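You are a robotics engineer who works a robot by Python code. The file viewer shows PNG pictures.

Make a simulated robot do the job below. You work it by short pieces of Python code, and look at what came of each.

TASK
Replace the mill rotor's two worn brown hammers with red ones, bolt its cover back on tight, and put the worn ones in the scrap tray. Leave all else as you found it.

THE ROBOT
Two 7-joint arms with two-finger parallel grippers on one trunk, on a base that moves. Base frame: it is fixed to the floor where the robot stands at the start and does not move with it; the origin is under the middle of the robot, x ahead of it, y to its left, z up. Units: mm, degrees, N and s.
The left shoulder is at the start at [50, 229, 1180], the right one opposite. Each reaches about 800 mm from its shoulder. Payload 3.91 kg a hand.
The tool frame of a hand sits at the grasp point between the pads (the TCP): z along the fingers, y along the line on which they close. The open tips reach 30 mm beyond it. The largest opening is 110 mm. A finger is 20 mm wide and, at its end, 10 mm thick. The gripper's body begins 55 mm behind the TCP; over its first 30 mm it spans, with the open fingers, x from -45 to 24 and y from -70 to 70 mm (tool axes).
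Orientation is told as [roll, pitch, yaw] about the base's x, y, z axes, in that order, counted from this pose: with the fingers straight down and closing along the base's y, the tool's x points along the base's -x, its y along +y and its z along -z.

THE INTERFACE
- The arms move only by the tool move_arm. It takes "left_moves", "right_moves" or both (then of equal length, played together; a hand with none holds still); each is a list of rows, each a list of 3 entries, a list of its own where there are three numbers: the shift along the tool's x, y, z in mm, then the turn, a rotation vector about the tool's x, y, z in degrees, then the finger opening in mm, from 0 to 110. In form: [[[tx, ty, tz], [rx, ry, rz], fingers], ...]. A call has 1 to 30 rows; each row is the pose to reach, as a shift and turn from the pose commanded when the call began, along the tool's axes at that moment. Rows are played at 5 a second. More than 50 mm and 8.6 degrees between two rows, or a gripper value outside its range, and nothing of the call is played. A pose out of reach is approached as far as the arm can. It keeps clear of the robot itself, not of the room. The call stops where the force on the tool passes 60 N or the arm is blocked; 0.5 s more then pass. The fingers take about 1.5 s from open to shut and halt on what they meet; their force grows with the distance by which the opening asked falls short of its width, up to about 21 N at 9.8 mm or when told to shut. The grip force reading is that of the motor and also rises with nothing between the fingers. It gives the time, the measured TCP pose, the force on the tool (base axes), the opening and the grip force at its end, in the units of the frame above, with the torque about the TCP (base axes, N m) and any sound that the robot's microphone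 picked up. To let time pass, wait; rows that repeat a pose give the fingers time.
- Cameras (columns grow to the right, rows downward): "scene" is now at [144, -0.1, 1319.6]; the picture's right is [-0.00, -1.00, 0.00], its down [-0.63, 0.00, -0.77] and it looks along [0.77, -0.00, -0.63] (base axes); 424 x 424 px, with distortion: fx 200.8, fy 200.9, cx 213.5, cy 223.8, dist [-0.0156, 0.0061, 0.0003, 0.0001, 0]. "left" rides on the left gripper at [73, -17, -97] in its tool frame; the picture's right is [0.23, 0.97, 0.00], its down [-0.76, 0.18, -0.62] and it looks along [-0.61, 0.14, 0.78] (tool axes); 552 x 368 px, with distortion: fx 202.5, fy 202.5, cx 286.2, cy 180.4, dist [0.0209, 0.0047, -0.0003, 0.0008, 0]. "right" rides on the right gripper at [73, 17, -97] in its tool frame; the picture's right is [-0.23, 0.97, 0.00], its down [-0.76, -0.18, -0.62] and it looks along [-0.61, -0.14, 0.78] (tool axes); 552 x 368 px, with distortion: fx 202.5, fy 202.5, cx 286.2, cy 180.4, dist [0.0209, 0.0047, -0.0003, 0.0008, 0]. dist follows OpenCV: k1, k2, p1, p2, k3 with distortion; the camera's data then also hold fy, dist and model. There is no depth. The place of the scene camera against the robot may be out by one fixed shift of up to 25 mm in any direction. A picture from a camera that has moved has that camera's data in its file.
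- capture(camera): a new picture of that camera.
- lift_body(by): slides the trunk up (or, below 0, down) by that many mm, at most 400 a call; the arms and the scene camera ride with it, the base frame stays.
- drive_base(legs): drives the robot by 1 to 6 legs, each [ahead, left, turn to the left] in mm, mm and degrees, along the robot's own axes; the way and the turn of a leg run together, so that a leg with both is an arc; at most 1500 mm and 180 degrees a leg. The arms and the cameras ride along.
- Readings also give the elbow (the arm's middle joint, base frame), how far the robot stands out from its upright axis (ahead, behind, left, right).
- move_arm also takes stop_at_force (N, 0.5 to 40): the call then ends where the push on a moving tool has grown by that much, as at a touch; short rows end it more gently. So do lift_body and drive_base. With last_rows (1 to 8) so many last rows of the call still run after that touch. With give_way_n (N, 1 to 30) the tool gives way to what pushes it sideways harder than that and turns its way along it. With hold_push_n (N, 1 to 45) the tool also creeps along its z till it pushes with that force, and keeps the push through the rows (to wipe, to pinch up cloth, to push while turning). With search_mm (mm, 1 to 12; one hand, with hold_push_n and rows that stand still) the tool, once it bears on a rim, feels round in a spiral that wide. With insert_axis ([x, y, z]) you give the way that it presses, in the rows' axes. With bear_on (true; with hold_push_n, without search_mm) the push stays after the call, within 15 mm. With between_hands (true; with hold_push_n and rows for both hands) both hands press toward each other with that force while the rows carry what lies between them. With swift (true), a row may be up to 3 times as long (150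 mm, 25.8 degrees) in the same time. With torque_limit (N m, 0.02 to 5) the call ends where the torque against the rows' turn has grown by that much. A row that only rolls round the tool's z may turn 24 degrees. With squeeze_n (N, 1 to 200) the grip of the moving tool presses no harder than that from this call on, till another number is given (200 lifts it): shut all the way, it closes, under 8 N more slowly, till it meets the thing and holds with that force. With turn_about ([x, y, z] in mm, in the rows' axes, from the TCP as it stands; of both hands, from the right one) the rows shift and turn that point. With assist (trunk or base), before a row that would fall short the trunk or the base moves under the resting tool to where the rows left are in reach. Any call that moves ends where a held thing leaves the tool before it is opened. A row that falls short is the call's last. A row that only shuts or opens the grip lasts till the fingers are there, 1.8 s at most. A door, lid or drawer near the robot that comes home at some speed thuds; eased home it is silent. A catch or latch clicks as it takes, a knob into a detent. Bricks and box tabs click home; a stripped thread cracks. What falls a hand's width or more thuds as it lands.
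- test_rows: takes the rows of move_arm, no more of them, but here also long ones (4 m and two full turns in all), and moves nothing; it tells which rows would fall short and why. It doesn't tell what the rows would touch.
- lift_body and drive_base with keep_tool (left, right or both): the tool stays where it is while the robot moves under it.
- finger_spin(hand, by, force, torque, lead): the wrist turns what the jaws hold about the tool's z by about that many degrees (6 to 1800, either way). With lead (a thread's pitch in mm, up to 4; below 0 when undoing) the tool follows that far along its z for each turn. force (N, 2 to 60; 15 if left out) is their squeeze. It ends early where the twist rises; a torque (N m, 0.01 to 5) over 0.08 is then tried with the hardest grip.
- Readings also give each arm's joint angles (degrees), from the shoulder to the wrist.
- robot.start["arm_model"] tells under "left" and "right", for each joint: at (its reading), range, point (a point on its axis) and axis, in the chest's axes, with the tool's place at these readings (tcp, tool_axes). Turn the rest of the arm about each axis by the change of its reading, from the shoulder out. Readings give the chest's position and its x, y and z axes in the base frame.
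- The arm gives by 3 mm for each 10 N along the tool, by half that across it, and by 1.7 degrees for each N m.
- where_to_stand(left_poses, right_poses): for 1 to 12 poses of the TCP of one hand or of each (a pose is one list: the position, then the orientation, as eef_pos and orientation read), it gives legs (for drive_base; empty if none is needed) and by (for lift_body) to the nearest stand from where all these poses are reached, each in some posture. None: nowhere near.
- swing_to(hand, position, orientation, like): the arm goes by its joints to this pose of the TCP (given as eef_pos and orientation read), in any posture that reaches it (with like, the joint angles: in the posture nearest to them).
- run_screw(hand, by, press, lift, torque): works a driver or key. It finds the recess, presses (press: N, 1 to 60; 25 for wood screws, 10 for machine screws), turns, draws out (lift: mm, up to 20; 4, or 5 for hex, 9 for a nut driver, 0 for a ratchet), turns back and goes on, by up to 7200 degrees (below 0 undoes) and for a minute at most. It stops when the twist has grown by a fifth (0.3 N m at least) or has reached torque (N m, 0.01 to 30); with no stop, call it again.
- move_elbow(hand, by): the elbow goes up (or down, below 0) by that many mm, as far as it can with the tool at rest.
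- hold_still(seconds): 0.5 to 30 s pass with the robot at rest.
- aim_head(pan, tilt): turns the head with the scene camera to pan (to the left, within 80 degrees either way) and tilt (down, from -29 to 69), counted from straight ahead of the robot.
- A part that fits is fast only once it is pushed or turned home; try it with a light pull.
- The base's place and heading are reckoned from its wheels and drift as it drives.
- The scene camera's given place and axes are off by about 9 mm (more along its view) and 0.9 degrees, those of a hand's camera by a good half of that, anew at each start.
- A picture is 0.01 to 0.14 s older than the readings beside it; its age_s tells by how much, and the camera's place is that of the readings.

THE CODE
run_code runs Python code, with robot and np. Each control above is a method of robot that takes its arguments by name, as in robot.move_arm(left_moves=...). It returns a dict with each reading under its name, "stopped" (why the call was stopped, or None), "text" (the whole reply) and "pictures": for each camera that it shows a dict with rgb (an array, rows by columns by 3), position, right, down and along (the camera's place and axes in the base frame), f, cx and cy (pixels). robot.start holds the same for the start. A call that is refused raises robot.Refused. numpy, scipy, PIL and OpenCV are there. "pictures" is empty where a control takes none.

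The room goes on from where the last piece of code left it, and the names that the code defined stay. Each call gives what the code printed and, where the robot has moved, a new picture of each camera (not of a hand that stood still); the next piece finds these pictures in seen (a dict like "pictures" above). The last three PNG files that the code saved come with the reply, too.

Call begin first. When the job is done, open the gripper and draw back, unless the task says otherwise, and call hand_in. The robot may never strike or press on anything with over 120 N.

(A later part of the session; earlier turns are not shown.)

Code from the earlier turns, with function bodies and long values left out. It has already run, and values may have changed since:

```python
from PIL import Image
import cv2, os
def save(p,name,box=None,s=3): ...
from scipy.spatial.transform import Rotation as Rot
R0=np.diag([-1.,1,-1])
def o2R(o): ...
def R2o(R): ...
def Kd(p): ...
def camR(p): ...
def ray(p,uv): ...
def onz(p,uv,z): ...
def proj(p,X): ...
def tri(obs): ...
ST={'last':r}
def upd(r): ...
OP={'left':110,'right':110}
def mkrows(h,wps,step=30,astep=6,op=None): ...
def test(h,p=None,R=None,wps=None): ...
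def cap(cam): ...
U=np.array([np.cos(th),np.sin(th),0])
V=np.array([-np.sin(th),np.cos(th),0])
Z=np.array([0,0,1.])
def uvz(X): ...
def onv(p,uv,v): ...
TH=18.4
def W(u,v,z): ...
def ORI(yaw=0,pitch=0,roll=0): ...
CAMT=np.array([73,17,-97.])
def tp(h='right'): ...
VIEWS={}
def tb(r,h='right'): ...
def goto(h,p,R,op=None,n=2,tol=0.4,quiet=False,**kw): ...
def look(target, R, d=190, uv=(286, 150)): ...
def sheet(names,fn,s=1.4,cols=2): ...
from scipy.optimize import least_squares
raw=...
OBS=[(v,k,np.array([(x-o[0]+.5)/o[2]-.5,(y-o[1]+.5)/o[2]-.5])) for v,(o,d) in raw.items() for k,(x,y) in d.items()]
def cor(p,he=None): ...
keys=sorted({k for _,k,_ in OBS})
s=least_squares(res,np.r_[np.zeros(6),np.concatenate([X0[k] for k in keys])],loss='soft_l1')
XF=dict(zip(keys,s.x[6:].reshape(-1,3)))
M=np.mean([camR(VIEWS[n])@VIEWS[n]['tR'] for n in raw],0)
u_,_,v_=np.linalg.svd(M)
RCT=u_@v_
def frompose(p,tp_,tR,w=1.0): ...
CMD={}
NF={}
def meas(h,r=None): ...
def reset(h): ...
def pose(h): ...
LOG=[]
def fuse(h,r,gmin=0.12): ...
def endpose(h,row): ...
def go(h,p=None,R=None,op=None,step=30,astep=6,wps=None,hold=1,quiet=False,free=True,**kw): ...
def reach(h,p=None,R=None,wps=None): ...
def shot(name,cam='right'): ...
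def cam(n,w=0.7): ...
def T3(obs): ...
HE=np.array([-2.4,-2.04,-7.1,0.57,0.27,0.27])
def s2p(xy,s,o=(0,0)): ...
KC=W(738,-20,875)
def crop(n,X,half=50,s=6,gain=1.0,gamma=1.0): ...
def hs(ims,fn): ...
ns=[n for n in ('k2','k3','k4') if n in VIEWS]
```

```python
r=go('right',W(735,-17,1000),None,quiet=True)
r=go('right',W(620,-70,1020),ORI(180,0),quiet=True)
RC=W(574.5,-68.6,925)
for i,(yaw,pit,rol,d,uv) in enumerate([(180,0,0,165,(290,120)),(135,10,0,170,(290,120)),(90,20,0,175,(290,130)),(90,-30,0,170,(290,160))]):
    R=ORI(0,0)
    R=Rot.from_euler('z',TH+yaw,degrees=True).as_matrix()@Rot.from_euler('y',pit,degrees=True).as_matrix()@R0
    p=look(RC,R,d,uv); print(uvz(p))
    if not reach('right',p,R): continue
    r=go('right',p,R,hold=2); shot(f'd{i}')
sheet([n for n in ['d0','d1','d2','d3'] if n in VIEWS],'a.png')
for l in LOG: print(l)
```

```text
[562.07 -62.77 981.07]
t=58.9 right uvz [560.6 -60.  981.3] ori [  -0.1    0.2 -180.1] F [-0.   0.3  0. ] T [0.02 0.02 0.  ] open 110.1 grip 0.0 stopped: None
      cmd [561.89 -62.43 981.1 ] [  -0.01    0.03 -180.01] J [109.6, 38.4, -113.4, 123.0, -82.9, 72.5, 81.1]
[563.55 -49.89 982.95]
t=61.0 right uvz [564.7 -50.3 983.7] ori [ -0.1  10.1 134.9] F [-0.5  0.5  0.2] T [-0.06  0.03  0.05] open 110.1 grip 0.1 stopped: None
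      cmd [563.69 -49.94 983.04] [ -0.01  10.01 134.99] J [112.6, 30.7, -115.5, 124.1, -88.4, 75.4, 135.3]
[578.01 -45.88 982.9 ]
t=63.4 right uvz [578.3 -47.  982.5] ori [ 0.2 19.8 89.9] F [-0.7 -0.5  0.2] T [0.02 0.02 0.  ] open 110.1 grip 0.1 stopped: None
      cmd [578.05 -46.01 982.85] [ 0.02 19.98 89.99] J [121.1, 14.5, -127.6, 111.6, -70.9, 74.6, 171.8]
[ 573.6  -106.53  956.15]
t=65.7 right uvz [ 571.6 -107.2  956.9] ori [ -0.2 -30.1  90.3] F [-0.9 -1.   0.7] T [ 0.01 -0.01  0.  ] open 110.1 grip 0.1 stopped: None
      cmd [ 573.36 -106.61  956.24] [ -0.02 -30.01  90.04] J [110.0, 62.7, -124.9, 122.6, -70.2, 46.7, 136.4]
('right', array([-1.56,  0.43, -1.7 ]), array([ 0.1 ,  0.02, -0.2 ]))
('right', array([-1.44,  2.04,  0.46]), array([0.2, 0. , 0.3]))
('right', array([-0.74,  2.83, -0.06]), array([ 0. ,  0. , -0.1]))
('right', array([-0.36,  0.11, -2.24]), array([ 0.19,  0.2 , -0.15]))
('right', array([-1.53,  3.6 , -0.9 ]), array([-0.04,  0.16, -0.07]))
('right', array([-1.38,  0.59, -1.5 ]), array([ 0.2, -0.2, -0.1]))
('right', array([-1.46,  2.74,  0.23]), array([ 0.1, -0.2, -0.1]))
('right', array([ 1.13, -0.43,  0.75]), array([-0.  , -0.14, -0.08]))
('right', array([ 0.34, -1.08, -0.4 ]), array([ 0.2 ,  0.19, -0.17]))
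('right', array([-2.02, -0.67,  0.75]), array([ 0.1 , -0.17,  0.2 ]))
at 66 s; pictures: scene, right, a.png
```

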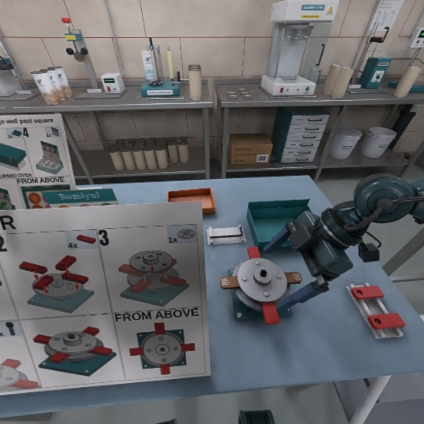

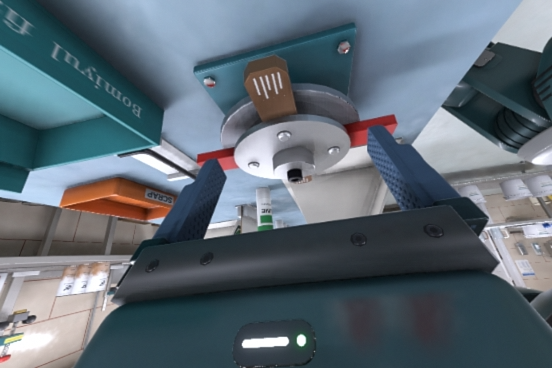

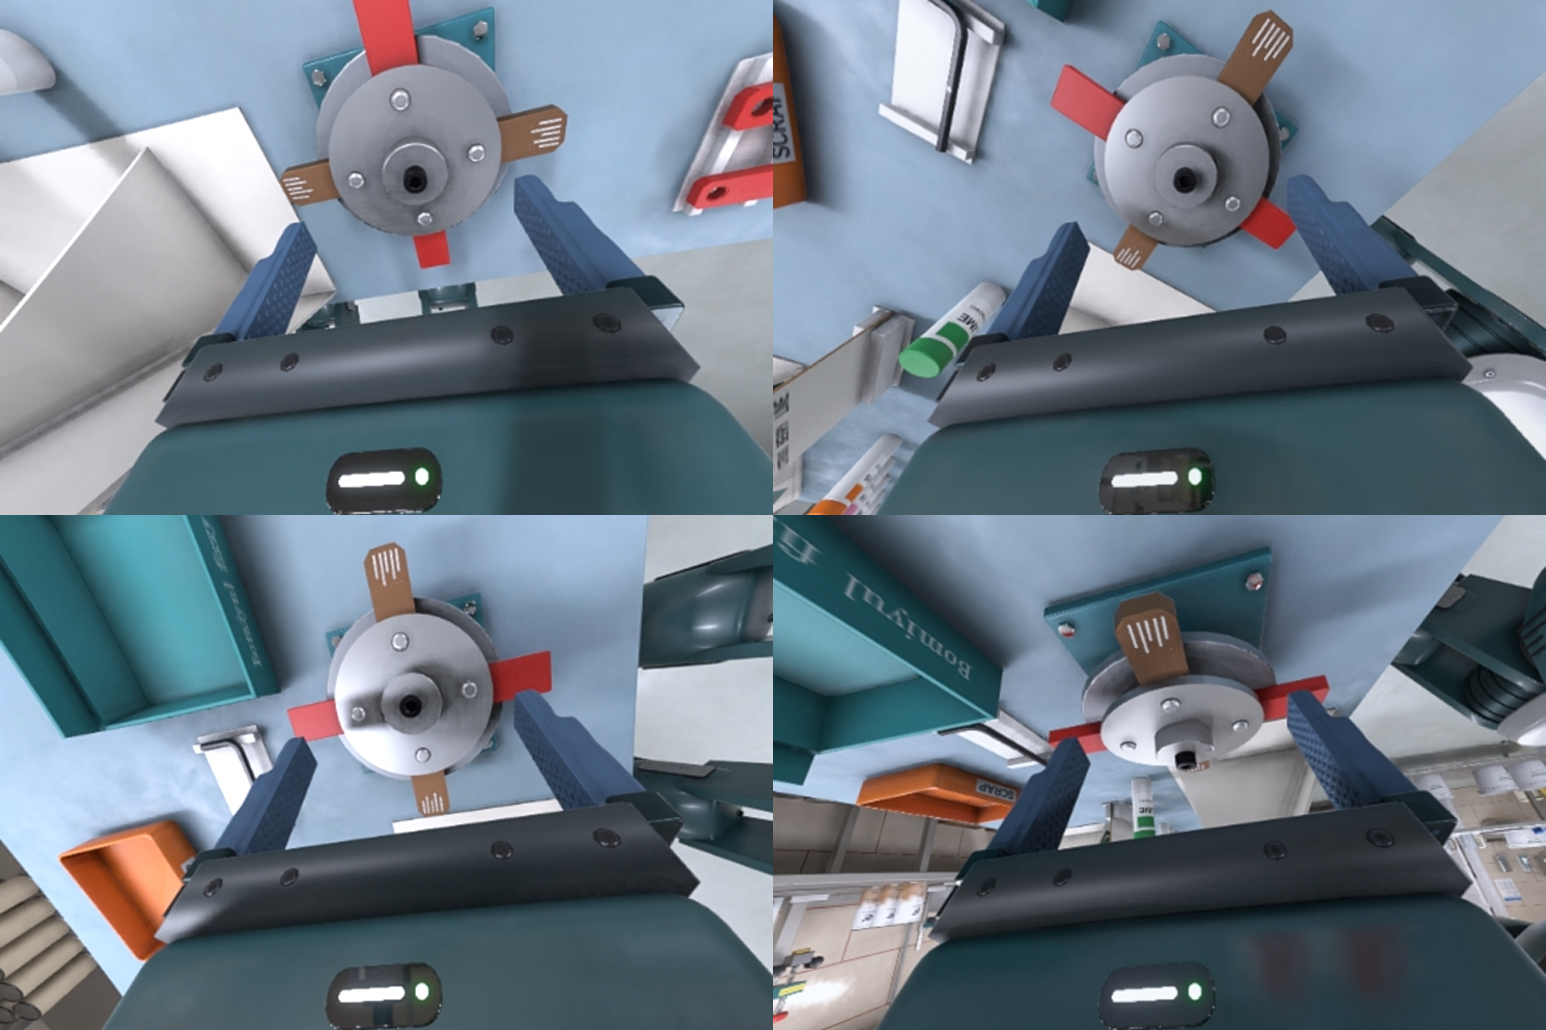

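```python
raw.update({'d0':((0,0,1.4),dict(f=(400,99),r=(476,153),n=(425,218),l=(356,180),b=(414,181),sfl=(319,77),sfr=(481,30))),
'd1':((773,0,1.4),dict(f=(1134,138),r=(1221,117),n=(1233,204),l=(1156,218),b=(1184,182),sfr=(1163,42))),
'd2':((0,515,1.4),dict(r=(400,641),n=(470,690),l=(422,755),f=(359,714),b=(410,706),snr=(471,609))),
'd3':((773,515,1.4),dict(r=(1171,707),n=(1241,727),f=(1128,747),b=(1187,765),sfr=(1067,630),snr=(1254,582)))})
OBS=[(v,k,np.array([(x-o[0]+.5)/o[2]-.5,(y-o[1]+.5)/o[2]-.5])) for v,(o,d) in raw.items() for k,(x,y) in d.items()]
names=list(raw); NV=len(names)
VV={n:frompose(VIEWS[n],VIEWS[n]['tp'],VIEWS[n]['tR'],0.5) for n in raw}
def pert(p,d):
    q=dict(p); q['position']=np.array(p['position'])+d[:3]
    q['right'],q['down'],q['along']=camR(p)@Rot.from_rotvec(d[3:],degrees=True).as_matrix().T; return q
def res(x):
    D=x[6:6+6*NV].reshape(-1,6); X=dict(zip(keys,x[6+6*NV:].reshape(-1,3)))
    cs={n:cor(pert(VV[n],D[i]),x[:6]) for i,n in enumerate(names)}
    out=[]
    for n in names:
        o=[(k,uv) for v,k,uv in OBS if v==n]
        out.append(((proj(cs[n],[X[k] for k,_ in o])-np.array([uv for _,uv in o]))/0.35).ravel())
    return np.concatenate(out+[x[:3]/5,x[3:6]/0.6,(D[:,:3]/0.7).ravel(),(D[:,3:]/0.08).ravel()])
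s=least_squares(res,np.r_[HE,np.zeros(6*NV),np.concatenate([XF[k] for k in keys])],loss='soft_l1')
sd=np.sqrt(np.diag(np.linalg.inv(s.jac.T@s.jac)))
print('HE',s.x[:6],'sd',sd[:6],'rms',np.sqrt(np.mean(s.fun[:2*len(OBS)]**2))*.35)
HE=s.x[:6].copy(); XF=dict(zip(keys,s.x[6+6*NV:].reshape(-1,3))); DV=dict(zip(names,s.x[6:6+6*NV].reshape(-1,6)))
for k in keys: print(k,uvz(XF[k]))
print(sd[-27:-24])
for n in names:
    p=VIEWS[n]; true=VV[n]['position']+DV[n][:3]
    print(n,'true-camread',uvz(true-p['position']),'true-pose',uvz(true-(p['tp']+p['tR']@CAMT)))
CAL={n:cor(pert(VV[n],DV[n])) for n in names}
def cam(n,w=0.5):
    if n in CAL: return CAL[n]
    p=VIEWS[n]; return cor(frompose(p,p['tp'],p['tR'],w))
hs([crop('d3',XF['b']-Z*30,90,6)[::-1,::-1]],'a.png')
hs([crop('d2',XF['b'],14,24,1.5,0.5),crop('c1',XF['b'],14,24,1.5,0.5)],'b.png')
```

```text
HE [-1.67 -1.35 -6.18  0.28  0.5   0.33] sd [0.53 0.82 1.47 0.17 0.19 0.23] rms 0.30122707505418783
b [574.4  -68.38 941.03]
f [610.25 -68.4  920.71]
l [574.39 -32.83 921.88]
n [538.42 -68.2  921.73]
r [ 574.23 -104.16  921.63]
sfl [624.99 -17.12 867.85]
sfr [ 625.11 -119.73  869.79]
snl [523.88 -17.25 871.31]
snr [ 523.2  -118.82  870.09]
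[0.28 0.27 1.06]
c0 true-camread [-0.69  0.6   0.31] true-pose [ 0.59  0.37 -0.64]
c1 true-camread [-0.42  0.64  0.24] true-pose [-0.46 -0.51  0.22]
c2 true-camread [-0.08 -0.24 -0.17] true-pose [ 0.65 -0.75 -0.57]
c3 true-camread [-0.22 -0.17 -0.21] true-pose [ 0.93 -0.74 -0.42]
c4 true-camread [-0.26  0.33 -1.26] true-pose [-0.17  0.3   0.32]
c5 true-camread [-0.43 -0.18  0.34] true-pose [-0.07 -0.47  0.54]
c6 true-camread [-0.7   1.46  0.45] true-pose [ 0.54 -1.09 -0.98]
c7 true-camread [ 0.72 -0.14  1.26] true-pose [-0.8   0.73 -0.44]
r1 true-camread [ 1.3   1.39 -0.17] true-pose [ 0.16 -0.6  -0.26]
k1 true-camread [-0.28  0.61  0.9 ] true-pose [ 0.08 -0.11 -1.07]
d0 true-camread [1.33 0.54 0.99] true-pose [-1.3   1.12  0.86]
d1 true-camread [0.31 0.35 0.03] true-pose [ 0.57 -0.76  0.38]
d2 true-camread [ 0.28 -0.06 -0.28] true-pose [-0.05 -1.32  0.56]
d3 true-camread [-0.72 -0.76 -0.07] true-pose [-0.57 -1.38 -0.18]
d3 origin (201, 58) scale 6
d2 origin (279, 122) scale 24
c1 origin (279, 130) scale 24
at 66 s; pictures: a.png, b.png
```

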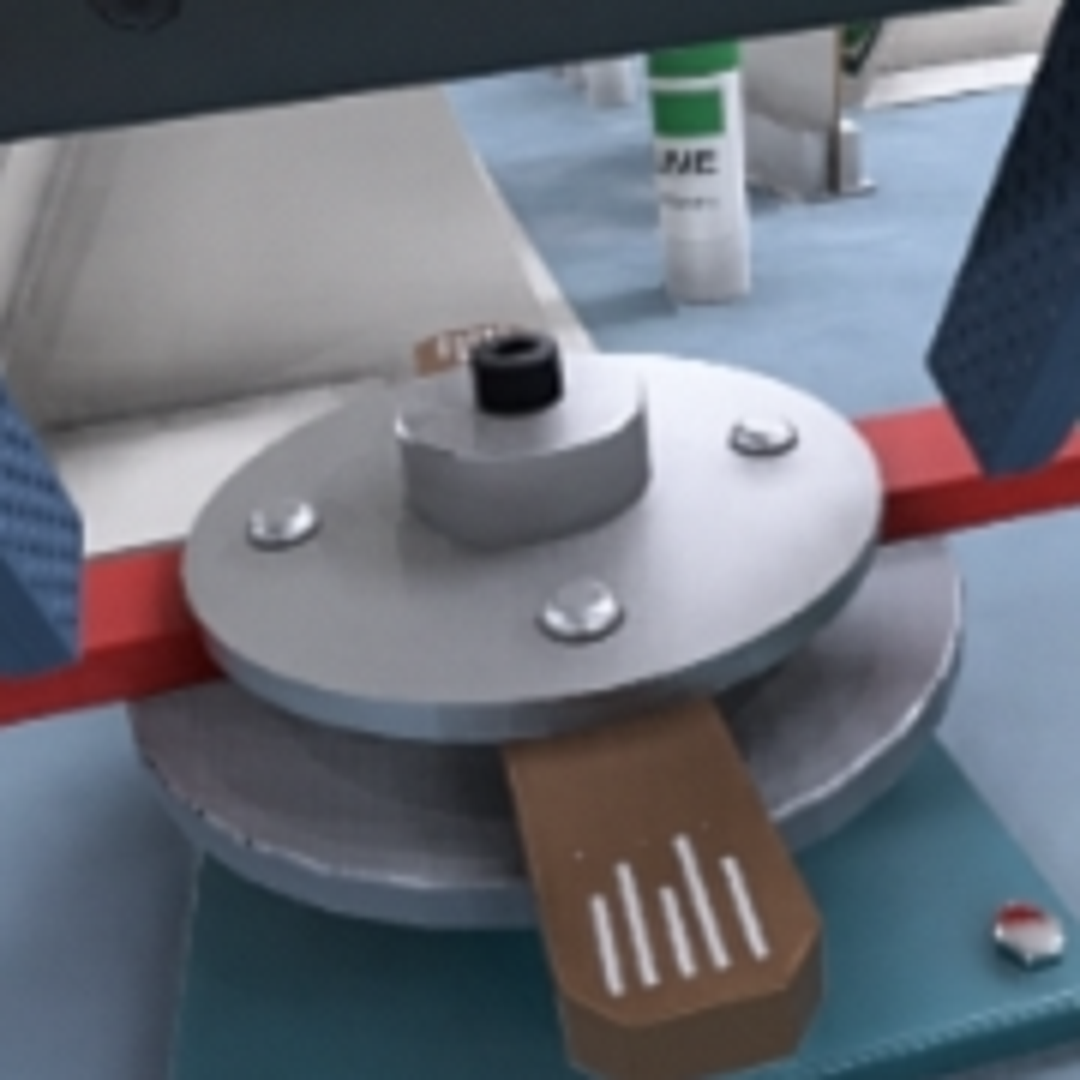

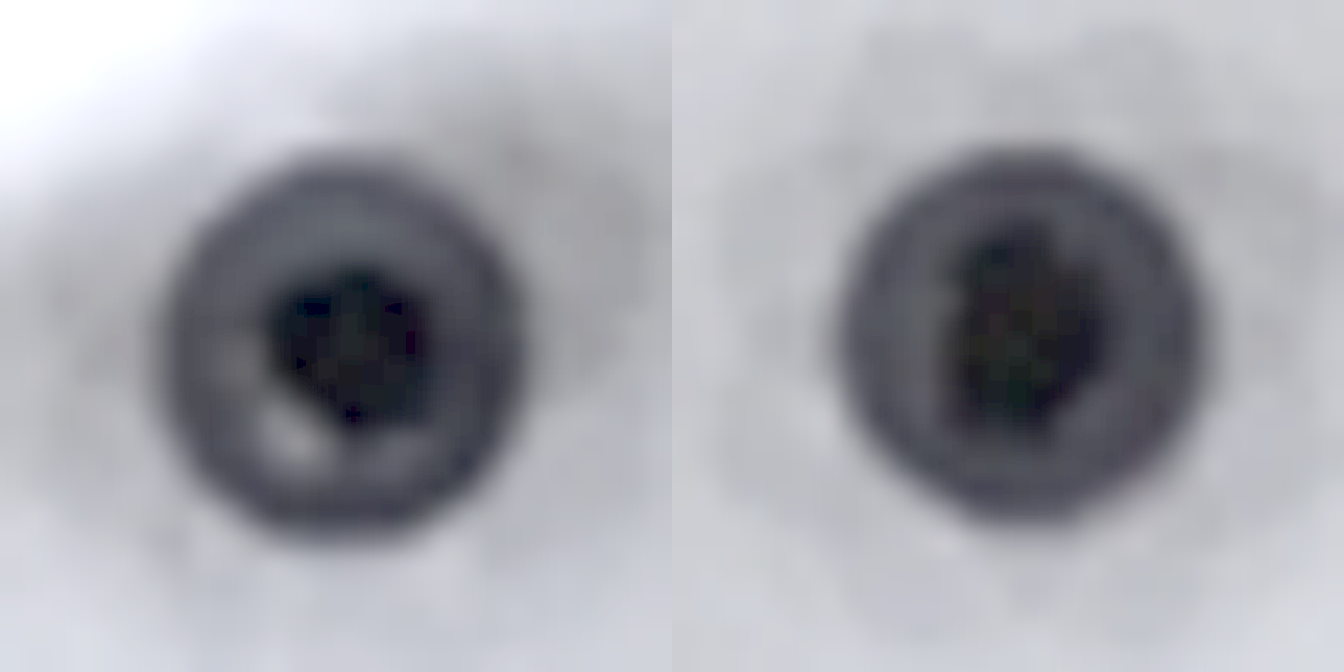

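```python
def ortho(n,c,half,res=0.1,z=None):
    # top view: picture up = +u, picture left = +v ; c = (u,v,z)
    N=int(round(2*half/res)); g=(np.arange(N)+.5)*res-half
    uu=c[0]-g[:,None]+0*g[None,:]; vv=c[1]-g[None,:]+0*g[:,None]
    X=uu[...,None]*U+vv[...,None]*V+Z*c[2]
    m=fproj(cam(n),X.reshape(-1,3)).reshape(N,N,2).astype(np.float32)
    return cv2.remap(np.asarray(VIEWS[n]['rgb']),m[...,0],m[...,1],cv2.INTER_CUBIC)
def fproj(p,X):
    c=(np.atleast_2d(X)-np.array(p['position']))@camR(p).T; x=c[:,0]/c[:,2]; y=c[:,1]/c[:,2]
    k1,k2,p1,p2,k3=p['dist']; r2=x*x+y*y; f=1+k1*r2+k2*r2*r2
    return np.c_[p['f']*(x*f+2*p1*x*y+p2*(r2+2*x*x))+p['cx'],p['fy']*(y*f+p1*(r2+2*y*y)+2*p2*x*y)+p['cy']]
def enh(a,lo=None,hi=None,g=1):
    a=a.astype(float); lo=a.min() if lo is None else lo; hi=a.max() if hi is None else hi
    return (np.clip((a-lo)/(hi-lo),0,1)**g*255).astype(np.uint8)
vs=['c0','c1','c2','c3','c4','c5','c6','d0','d1','d2']
st=[ortho(n,(574.4,-68.4,941.5),9,0.03).astype(float) for n in vs]
m=np.mean(st,0); Image.fromarray(enh(m,0,70)).save('a.png')
def circ(c,r,n=90):
    a=np.linspace(0,2*np.pi,n); return np.array([W(c[0]+r*np.cos(t),c[1]+r*np.sin(t),c[2]) for t in a])
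def overlay(n,curves,X,half=60,s=8,gamma=1,flip=False):
    p=cam(n); c=fproj(p,X)[0]; x0,y0=int(round(c[0]))-half,int(round(c[1]))-half
    a=np.ascontiguousarray(crop(n,X,half,s,1,gamma))
    for cv in curves:
        q=(fproj(p,np.array(cv))-[x0,y0]+.5)*s-.5
        cv2.polylines(a,[np.round(q*16).astype(np.int32)],False,(0,255,0),1,cv2.LINE_AA,4)
    return a[::-1,::-1] if flip else a
cu,cv_=574.35,-68.4
cur=[circ((cu,cv_,z),r) for z,r in [(941.5,6.5),(933.5,6.5),(933.5,18),(919.5,18),(919.5,52),(913.5,52),(900,65),(892,65)]]
hs([overlay('d3',cur,XF['b']-Z*30,85,6,flip=True)],'b.png')
hs([overlay('d2',cur,XF['b']-Z*20,75,7)],'c.png')
```

```text
d3 origin (206, 63) scale 6
d2 origin (219, 58) scale 7
at 66 s; pictures: a.png, b.png, c.png
```

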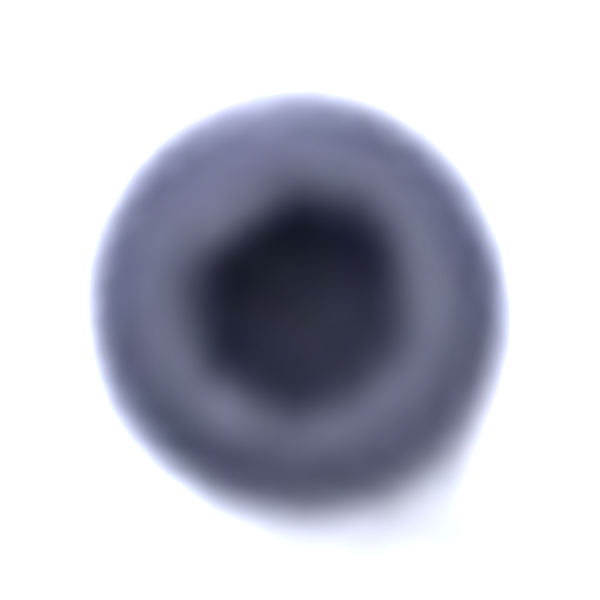

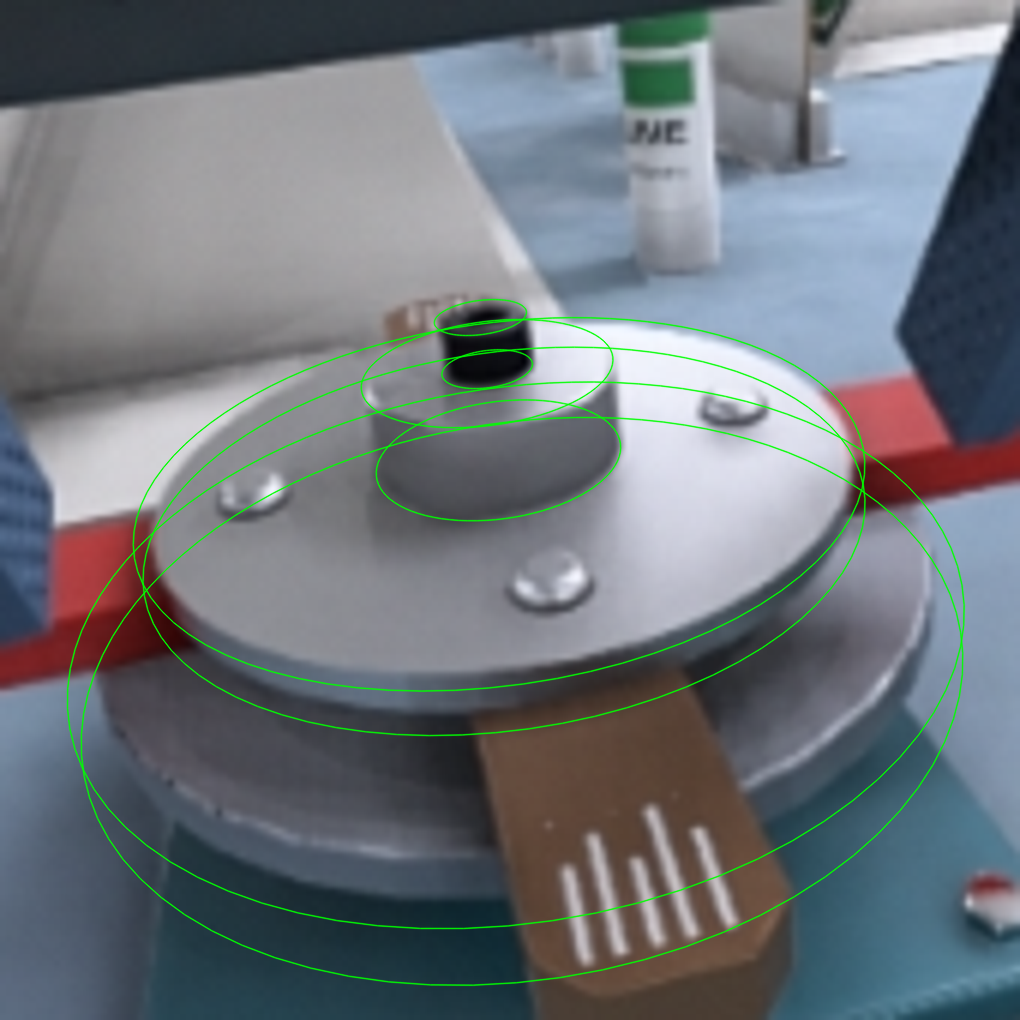

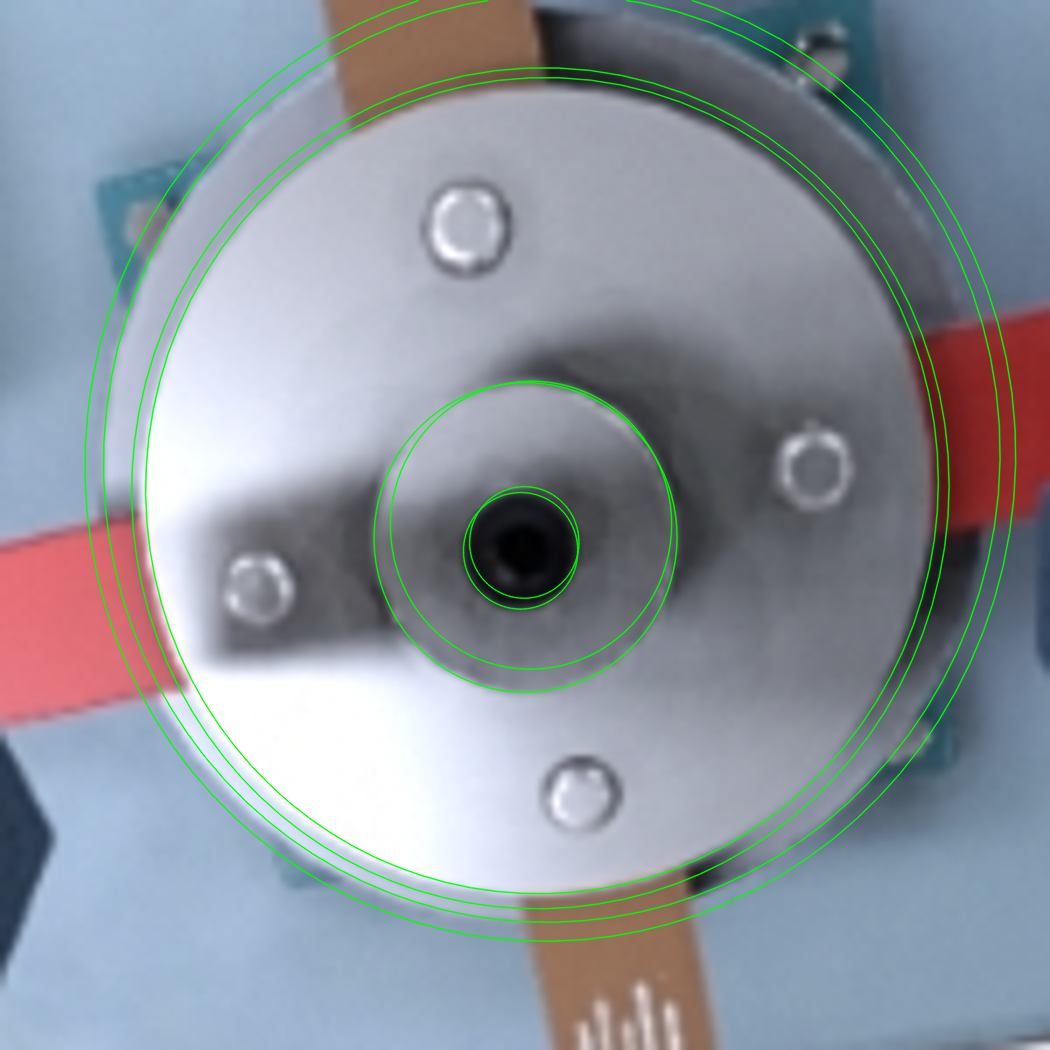

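```python
def hexang(img,res,c=None,r0=2.8,r1=3.7):
    g=img.mean(2); N=g.shape[0]; ax=(np.arange(N)+.5)*res-N*res/2
    du=-ax[:,None]+0*ax[None,:]; dv=-ax[None,:]+0*ax[:,None]
    c=np.zeros(2)
    for it in range(5):
        r=np.hypot(du-c[0],dv-c[1]); ring=np.median(g[(r>4.2)&(r<5.0)]); dark=np.median(g[r<1.8])
        w=np.clip((ring-g)/(ring-dark),0,1)*(r<4.3); w=np.clip((w-.25)/.5,0,1)
        c=np.array([(w*du).sum(),(w*dv).sum()])/w.sum()
    a=np.arctan2(dv-c[1],du-c[0]); m=(r>r0-.4)&(r<r1+.3)
    h=(w*m*np.exp(6j*a)).sum()/m.sum()
    return np.degrees(np.angle(h))/6,abs(h),c,np.sqrt(w.sum()*res*res/0.866)
print(hexang(m,0.03))
for n,a in zip(vs,st): print(n,hexang(a,0.03))
def TO(yaw,pit=0): return Rot.from_euler('z',TH+yaw,degrees=True).as_matrix()@Rot.from_euler('y',pit,degrees=True).as_matrix()@R0
r=go('right',W(574.35,-90,1000),TO(110),quiet=True)
r=go('right',W(574.35,-68.4,985),TO(135),op=56,hold=4)
r=go('right',W(574.35,-68.4,953.5),None,step=8,stop_at_force=5)
shot('e0'); hs([crop('e0',XF['b']-Z*10,80,6)],'a.png')
```

```text
(np.float64(7.0253587388506595), np.float64(0.019640345390912303), array([-0.02,  0.04]), np.float64(5.98084364645785))
c0 (np.float64(7.731065055901438), np.float64(0.027334615709842164), array([ 0.54, -0.08]), np.float64(6.550390550795706))
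c1 (np.float64(1.678846486091268), np.float64(0.020735677138635916), array([0.01, 0.23]), np.float64(5.940915310801392))
c2 (np.float64(2.5436890878792435), np.float64(0.03628912595379371), array([-0.3 ,  0.43]), np.float64(6.718293698774731))
c3 (np.float64(1.8039637517667992), np.float64(0.019931473248953446), array([ 0.1 , -0.36]), np.float64(5.805580897307022))
c4 (np.float64(1.9828419434833071), np.float64(0.04020110006407), array([-0.16,  0.04]), np.float64(5.67296560593168))
c5 (np.float64(-26.059182663626473), np.float64(0.008953085229341084), array([0.22, 0.04]), np.float64(5.6132098777098856))
c6 (np.float64(27.271261504981112), np.float64(0.018742759699682202), array([0.22, 0.38]), np.float64(5.976356279380693))
d0 (np.float64(-0.372875855749097), np.float64(0.042468495773195), array([-0.24, -0.01]), np.float64(5.711727115403916))
d1 (np.float64(18.234587401476666), np.float64(0.02241596558604015), array([0.1 , 0.16]), np.float64(5.821887646130117))
d2 (np.float64(12.82631704296562), np.float64(0.007481727770736998), array([-0.96,  0.05]), np.float64(5.897985484767651))
t=69.3 right uvz [575.5 -70.6 984.7] ori [  0.1   0.  134.7] F [ 0.3  0.  -0.9] T [ 0.03  0.02 -0.02] open 56.2 grip 0.1 stopped: None
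      cmd [574.49 -68.66 984.96] [  0.01  -0.   134.96] J [116.8, 36.6, -121.1, 120.1, -77.5, 67.8, 121.0]
t=71.1 right uvz [574.1 -68.7 954.5] ori [  0.2  -0.1 135.2] F [-0.7  1.2 -0.7] T [ 0.02  0.02 -0.03] open 56.2 grip 0.0 stopped: None
      cmd [574.32 -68.44 953.62] [  0.03  -0.01 134.99] J [113.1, 35.7, -123.3, 120.2, -82.4, 64.6, 122.7]
e0 origin (208, 80) scale 6
at 71 s; pictures: scene, right, a.png
```

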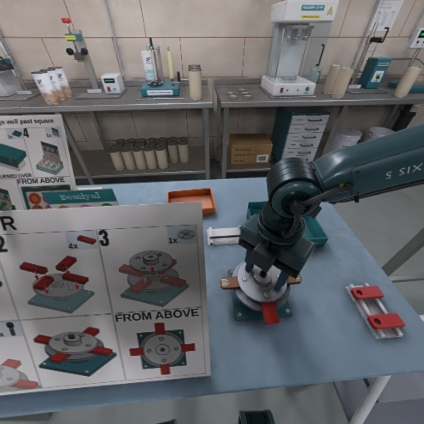

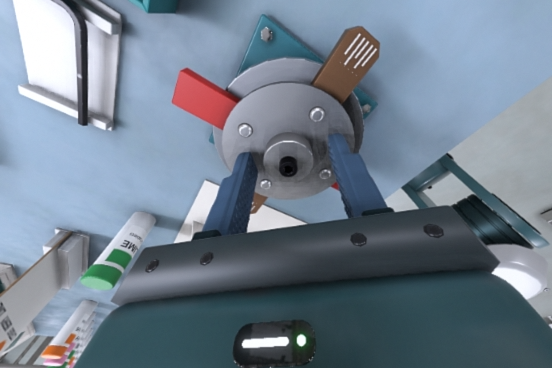

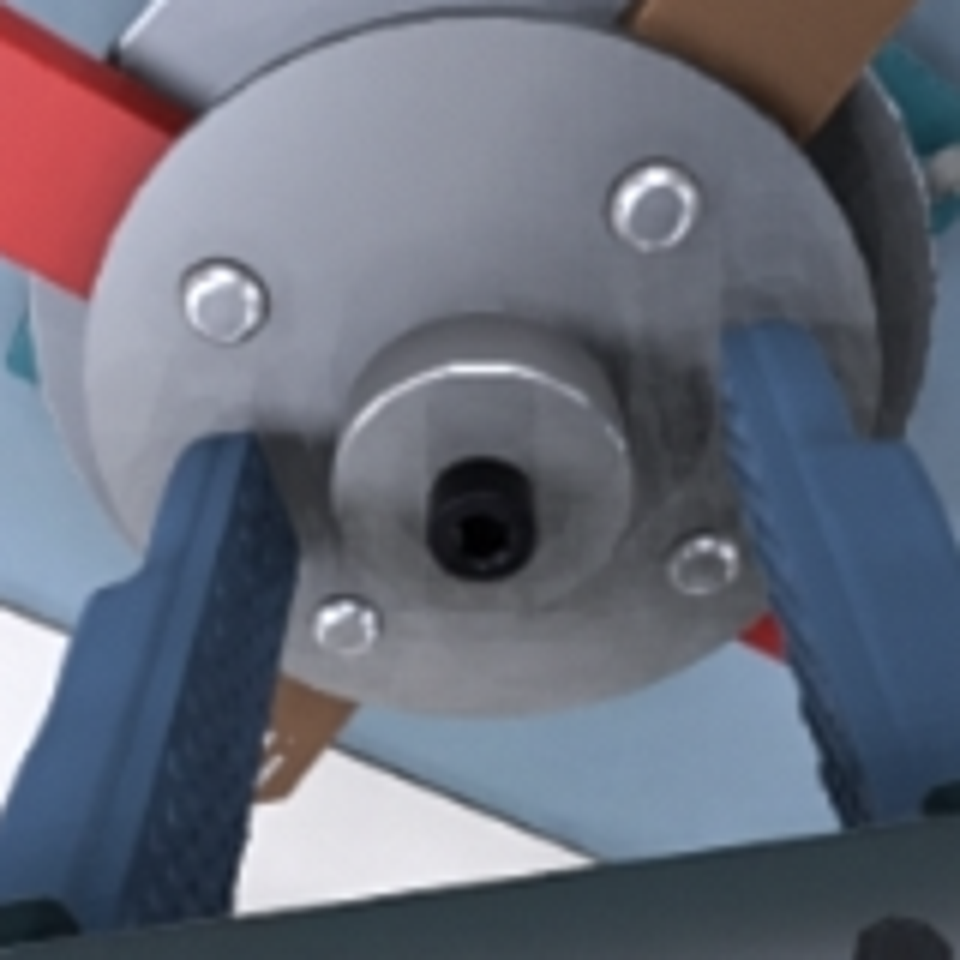

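```python
def ft(h='right',s=0.6):
    r=upd(robot.hold_still(seconds=s)); return uvz(np.array(r[h+'_force'])),uvz(np.array(r[h+'_wrist_torque']))
print(ft())
def dz(h,d,**kw): return go(h,CMD[h][0]+Z*d,None,**kw)
for i in range(8):
    r=dz('right',-1,hold=3,quiet=True,free=False); F=np.array(r['right_force']); print(uvz(CMD['right'][0]),r['right_eef_pos'][2],F)
    if F[2]>3: break
dz('right',3.5,free=False)
r=go('right',None,None,op=0,hold=3,free=False)
print(ft())
for a in (-2,-4,-6,0):
    r=go('right',None,TO(135+a),hold=3,free=False,quiet=True); print(a,r['right_orientation'][2]-TH,r['right_wrist_torque'],r['right_opening'],r['right_grip_force'])
    if a==-6: shot('e1')
hs([crop('e1',XF['b']-Z*10,80,6)],'a.png')
```

```text
(array([-0.35,  0.22,  0.  ]), array([-0.01,  0.01, -0.01]))
[574.32 -68.44 952.62] 952.3 [-0.3  1.   0.9]
[574.32 -68.44 951.62] 952.4 [ 0.8  0.6 -0.7]
[574.32 -68.44 950.62] 950.7 [ 0.9 -0.3  1.3]
[574.32 -68.44 949.62] 950.6 [ 2.3 -0.7  2.3]
[574.32 -68.44 948.62] 950.6 [ 2.8 -0.5  5.9]
t=76.8 right uvz [572.2 -69.3 952.1] ori [  0.2   0.  135.1] F [-0.1 -0.5  0.7] T [ 0.02 -0.01 -0.02] open 55.8 grip 0.2 stopped: None
      cmd [574.32 -68.44 952.12] [  0.03  -0.01 134.99] J [112.8, 35.7, -123.3, 120.2, -82.7, 64.5, 122.8]
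t=78.1 right uvz [574.8 -69.5 952.4] ori [  0.1   0.1 135.1] F [ 3.4  4.  -0.3] T [ 0.03 -0.05  0.  ] open 35.8 grip 20.7 stopped: None
      cmd [574.32 -68.44 952.12] [  0.03  -0.01 134.99] J [112.8, 35.6, -123.2, 120.1, -82.7, 64.4, 122.8]
(array([3.82, 3.89, 0.  ]), array([ 0.04, -0.03,  0.01]))
-2 133.6 [-0.04, 0.06, 0.2] 35.8 21.2
-4 131.5 [0.02, 0.04, 0.17] 35.7 21.4
-6 129.2 [0.09, 0.03, 0.11] 35.5 21.2
0 134.4 [0.0, 0.01, -0.25] 36.0 20.9
e1 origin (210, 82) scale 6
at 82 s; pictures: scene, right, a.png
```

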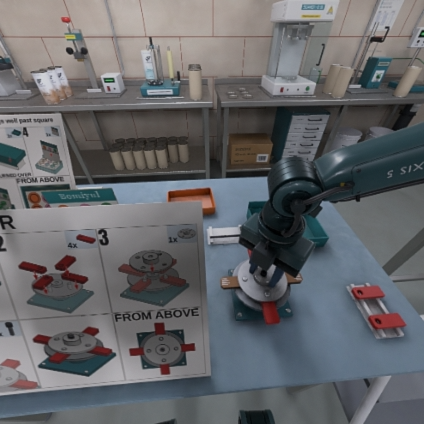

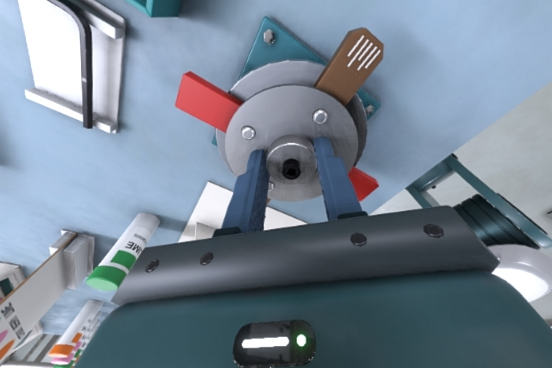

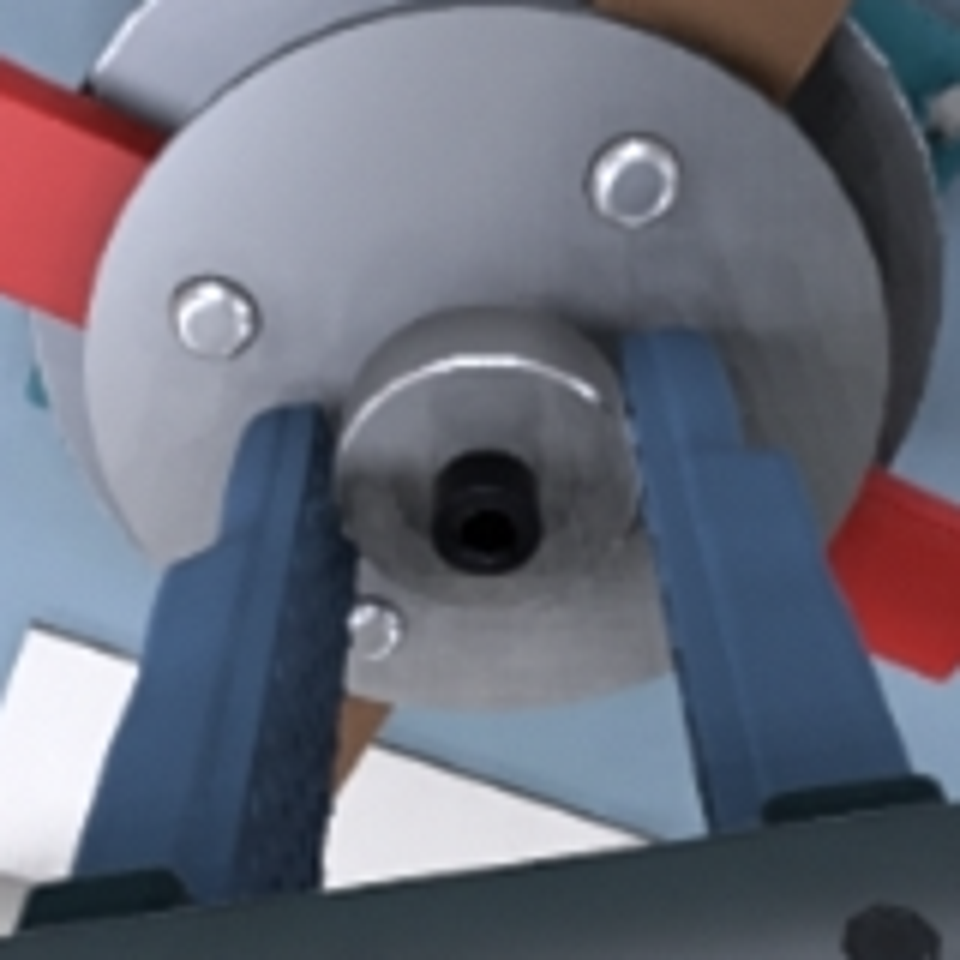

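```python
r=go('right',None,None,op=56,hold=3,free=False,quiet=True)
r=go('right',W(574.35,-68.4,1000),None)
def cp(xy,o,s=6): return (o[0]+(xy[0]+.5)/s-.5,o[1]+(xy[1]+.5)/s-.5)
o2,o3,o4=(213,61),(215,52),(214,73)
KT=T3([('k2',cp((560,768),o2)),('k3',cp((122,581),o3)),('k4',cp((132,566),o4)),('k1',s2p((872,394),2.5))])
KS=T3([('k2',cp((183,198),o2)),('k3',cp((826,140),o3)),('k4',cp((838,212),o4)),('k1',s2p((704,478),2.5))])
KM=T3([('k2',cp((503,493),o2)),('k3',cp((474,518),o3)),('k4',cp((477,517),o4))])
T3([('k2',cp((552,76),o2)),('k3',cp((860,535),o3)),('k4',cp((841,492),o4))])
T3([('k2',cp((545,22),o2)),('k3',cp((888,495),o3)),('k4',cp((868,433),o4))])
hs([ortho('k2',(745,-18,875.5),60,0.15),ortho('k3',(745,-18,875.5),60,0.15)],'a.png')
be=np.radians(40); e_=V*np.cos(be)+Z*np.sin(be); zr=V*np.sin(be)-Z*np.cos(be)
RH=np.c_[-e_,np.cross(zr,-e_),zr]
KH=W(475,-190,1050)
pRH=KH+20*e_-22*zr
xl=-U; zl=-e_; RL1=np.c_[xl,np.cross(zl,xl),zl]
RL2=Rot.from_rotvec(e_*np.pi/2).as_matrix()@RL1
print(uvz(RL2[:,0]),uvz(Rot.from_rotvec(e_*np.pi/2).as_matrix()@U),uvz(zr))
pL=KH+75*e_
print(reach('right',wps=[(W(500,-150,1050),TO(90)),(pRH,RH)]))
print(reach('left',wps=[(W(450,200,1260),None),(pL+80*e_,RL1),(pL,RL1),(pL,RL2)]))
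print(R2o(RL1),R2o(RH))
```

```text
t=84.9 right uvz [ 573.1  -71.1 1000. ] ori [ -0.3   0.  135. ] F [-0.5  0.4  0. ] T [-0.01  0.01  0.  ] open 55.8 grip 0.0 stopped: None
      cmd [ 574.21  -68.73 1000.  ] [ -0.04   0.   135.  ] J [118.8, 37.9, -119.6, 121.1, -75.6, 69.5, 120.2]
[735.15  28.47 874.68] [0.7, 0.2, 0.7, 0.4]
[766.56 -62.97 874.62] [0.3, 0.3, 0.4, 0.3]
[735.03 -18.52 877.88] [0.2, 0.1, 0.3]
[719.64 -65.83 871.82] [0.2, 0.1, 0.3]
[719.48 -71.77 861.92] [0.2, 0.5, 0.3]
[-0.   -0.64  0.77] [ 0.    0.64 -0.77] [ 0.    0.64 -0.77]
True
left hand would fall short: row 10, 11 (row 10: the arm would meet the other arm; short by 0.0 mm and 18.0 degrees; the last pose is in reach with the trunk moved by 50.0 mm; with assist the robot looks for a place from which the rows are in reach)
False
[-50.    0.   18.4] [  0.  -40.  108.4]
at 85 s; pictures: scene, right, a.png
```

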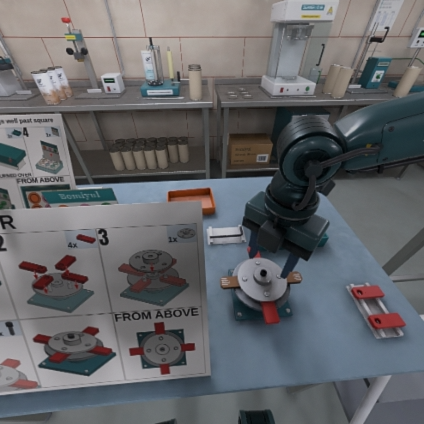

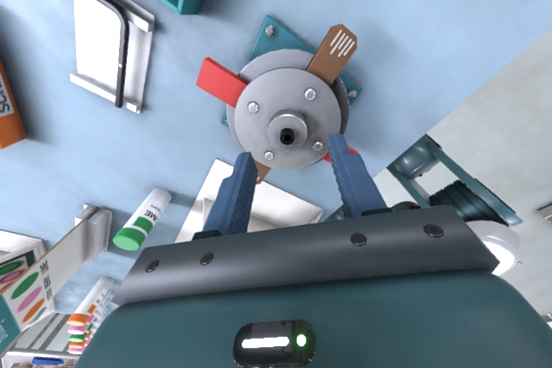

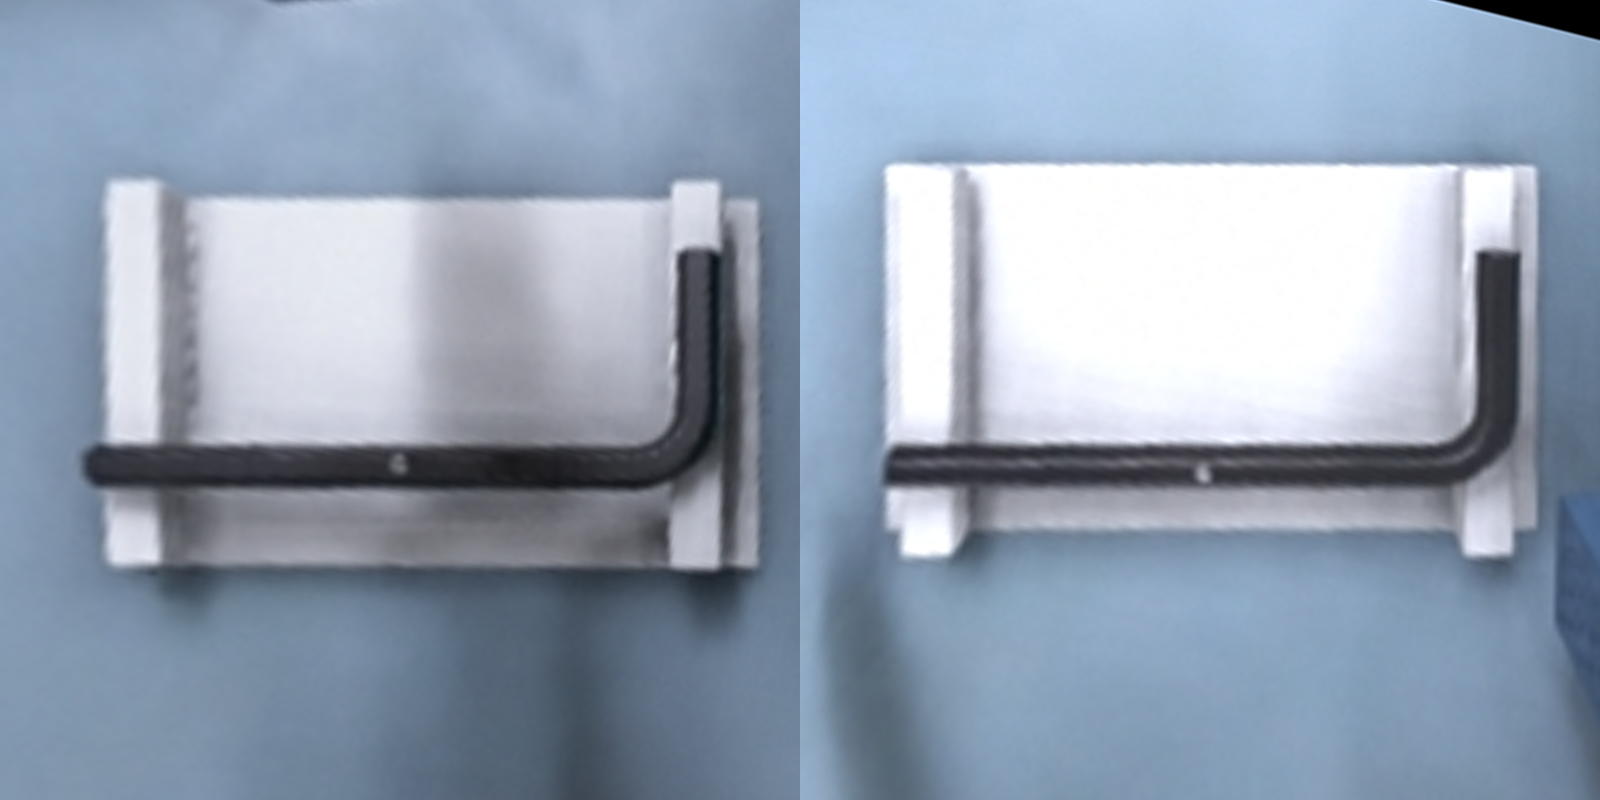

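```python
r=go('right',W(735,-41,990),TO(90),op=24,quiet=True)
r=go('right',W(735,-41,925),None,hold=2,step=20)
shot('p0')
r=go('right',W(735,-41,897),None,step=7,stop_at_force=4)
shot('p1')
hs([crop('p0',W(735,-41,875),60,6),crop('p1',W(735,-41,875),60,6)],'a.png')
```

```text
t=88.5 right uvz [735.  -40.9 926.2] ori [ 0.2  0.  90.1] F [ 0.3 -0.7  0.4] T [-0.    0.02 -0.03] open 23.8 grip 0.0 stopped: None
      cmd [735.   -40.99 925.14] [ 0.05  0.   90.01] J [102.6, 18.3, -122.6, 76.3, -69.9, 66.2, 140.8]
t=90.0 right uvz [735.9 -41.1 896.7] ori [ 0.2  0.1 90.1] F [-0.6 -0.4  0. ] T [-0.    0.02  0.  ] open 23.8 grip 0.0 stopped: None
      cmd [735.1  -41.01 896.96] [ 0.06  0.01 90.02] J [99.5, 17.5, -123.6, 75.0, -71.5, 63.6, 140.9]
p0 origin (230, 81) scale 6
p1 origin (230, 100) scale 6
at 90 s; pictures: scene, right, a.png
```

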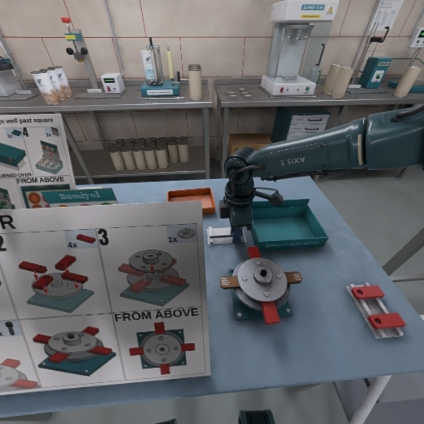

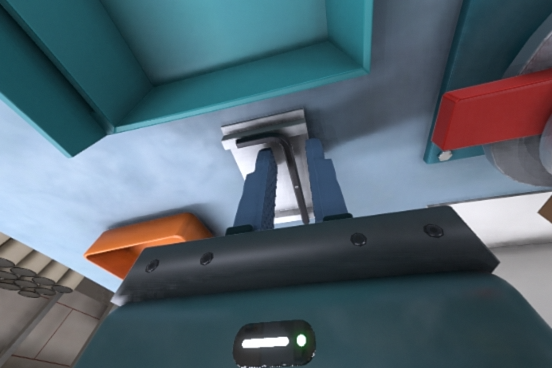

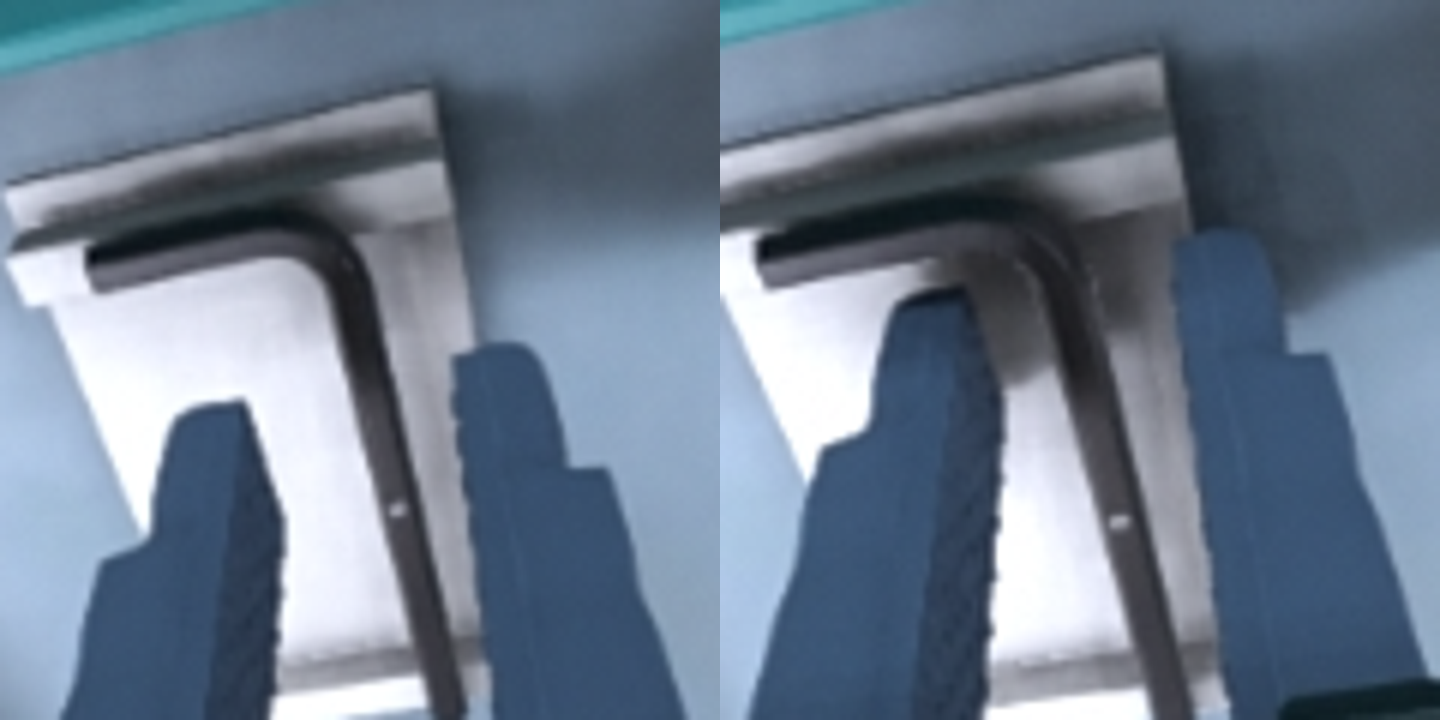

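```python
r=go('right',None,None,op=0,hold=4,free=False,squeeze_n=10)
shot('p2')
r=dz('right',25,step=8,hold=2)
shot('p3')
hs([crop('p2',W(735,-41,875),60,6),crop('p3',W(735,-41,900),60,6)],'a.png')
```

```text
t=92.2 right uvz [735.9 -41.1 896.7] ori [ 0.2  0.1 90.1] F [ 0.5  0.3 -0.2] T [ 0.01  0.03 -0.01] open 6.5 grip 18.3 stopped: None
      cmd [735.1  -41.01 896.96] [ 0.06  0.01 90.02] J [99.5, 17.5, -123.6, 75.0, -71.5, 63.6, 140.9]
t=93.7 right uvz [735.  -41.2 922.3] ori [ 0.1  0.  90.1] F [ 0.8 -0.6 -0.5] T [0.   0.01 0.  ] open 0.0 grip 16.4 stopped: None
      cmd [735.09 -41.03 922.  ] [ 0.07  0.01 90.03] J [102.2, 18.2, -122.5, 76.4, -70.4, 66.0, 141.0]
p2 origin (231, 100) scale 6
p3 origin (231, 100) scale 6
at 94 s; pictures: scene, right, a.png
```

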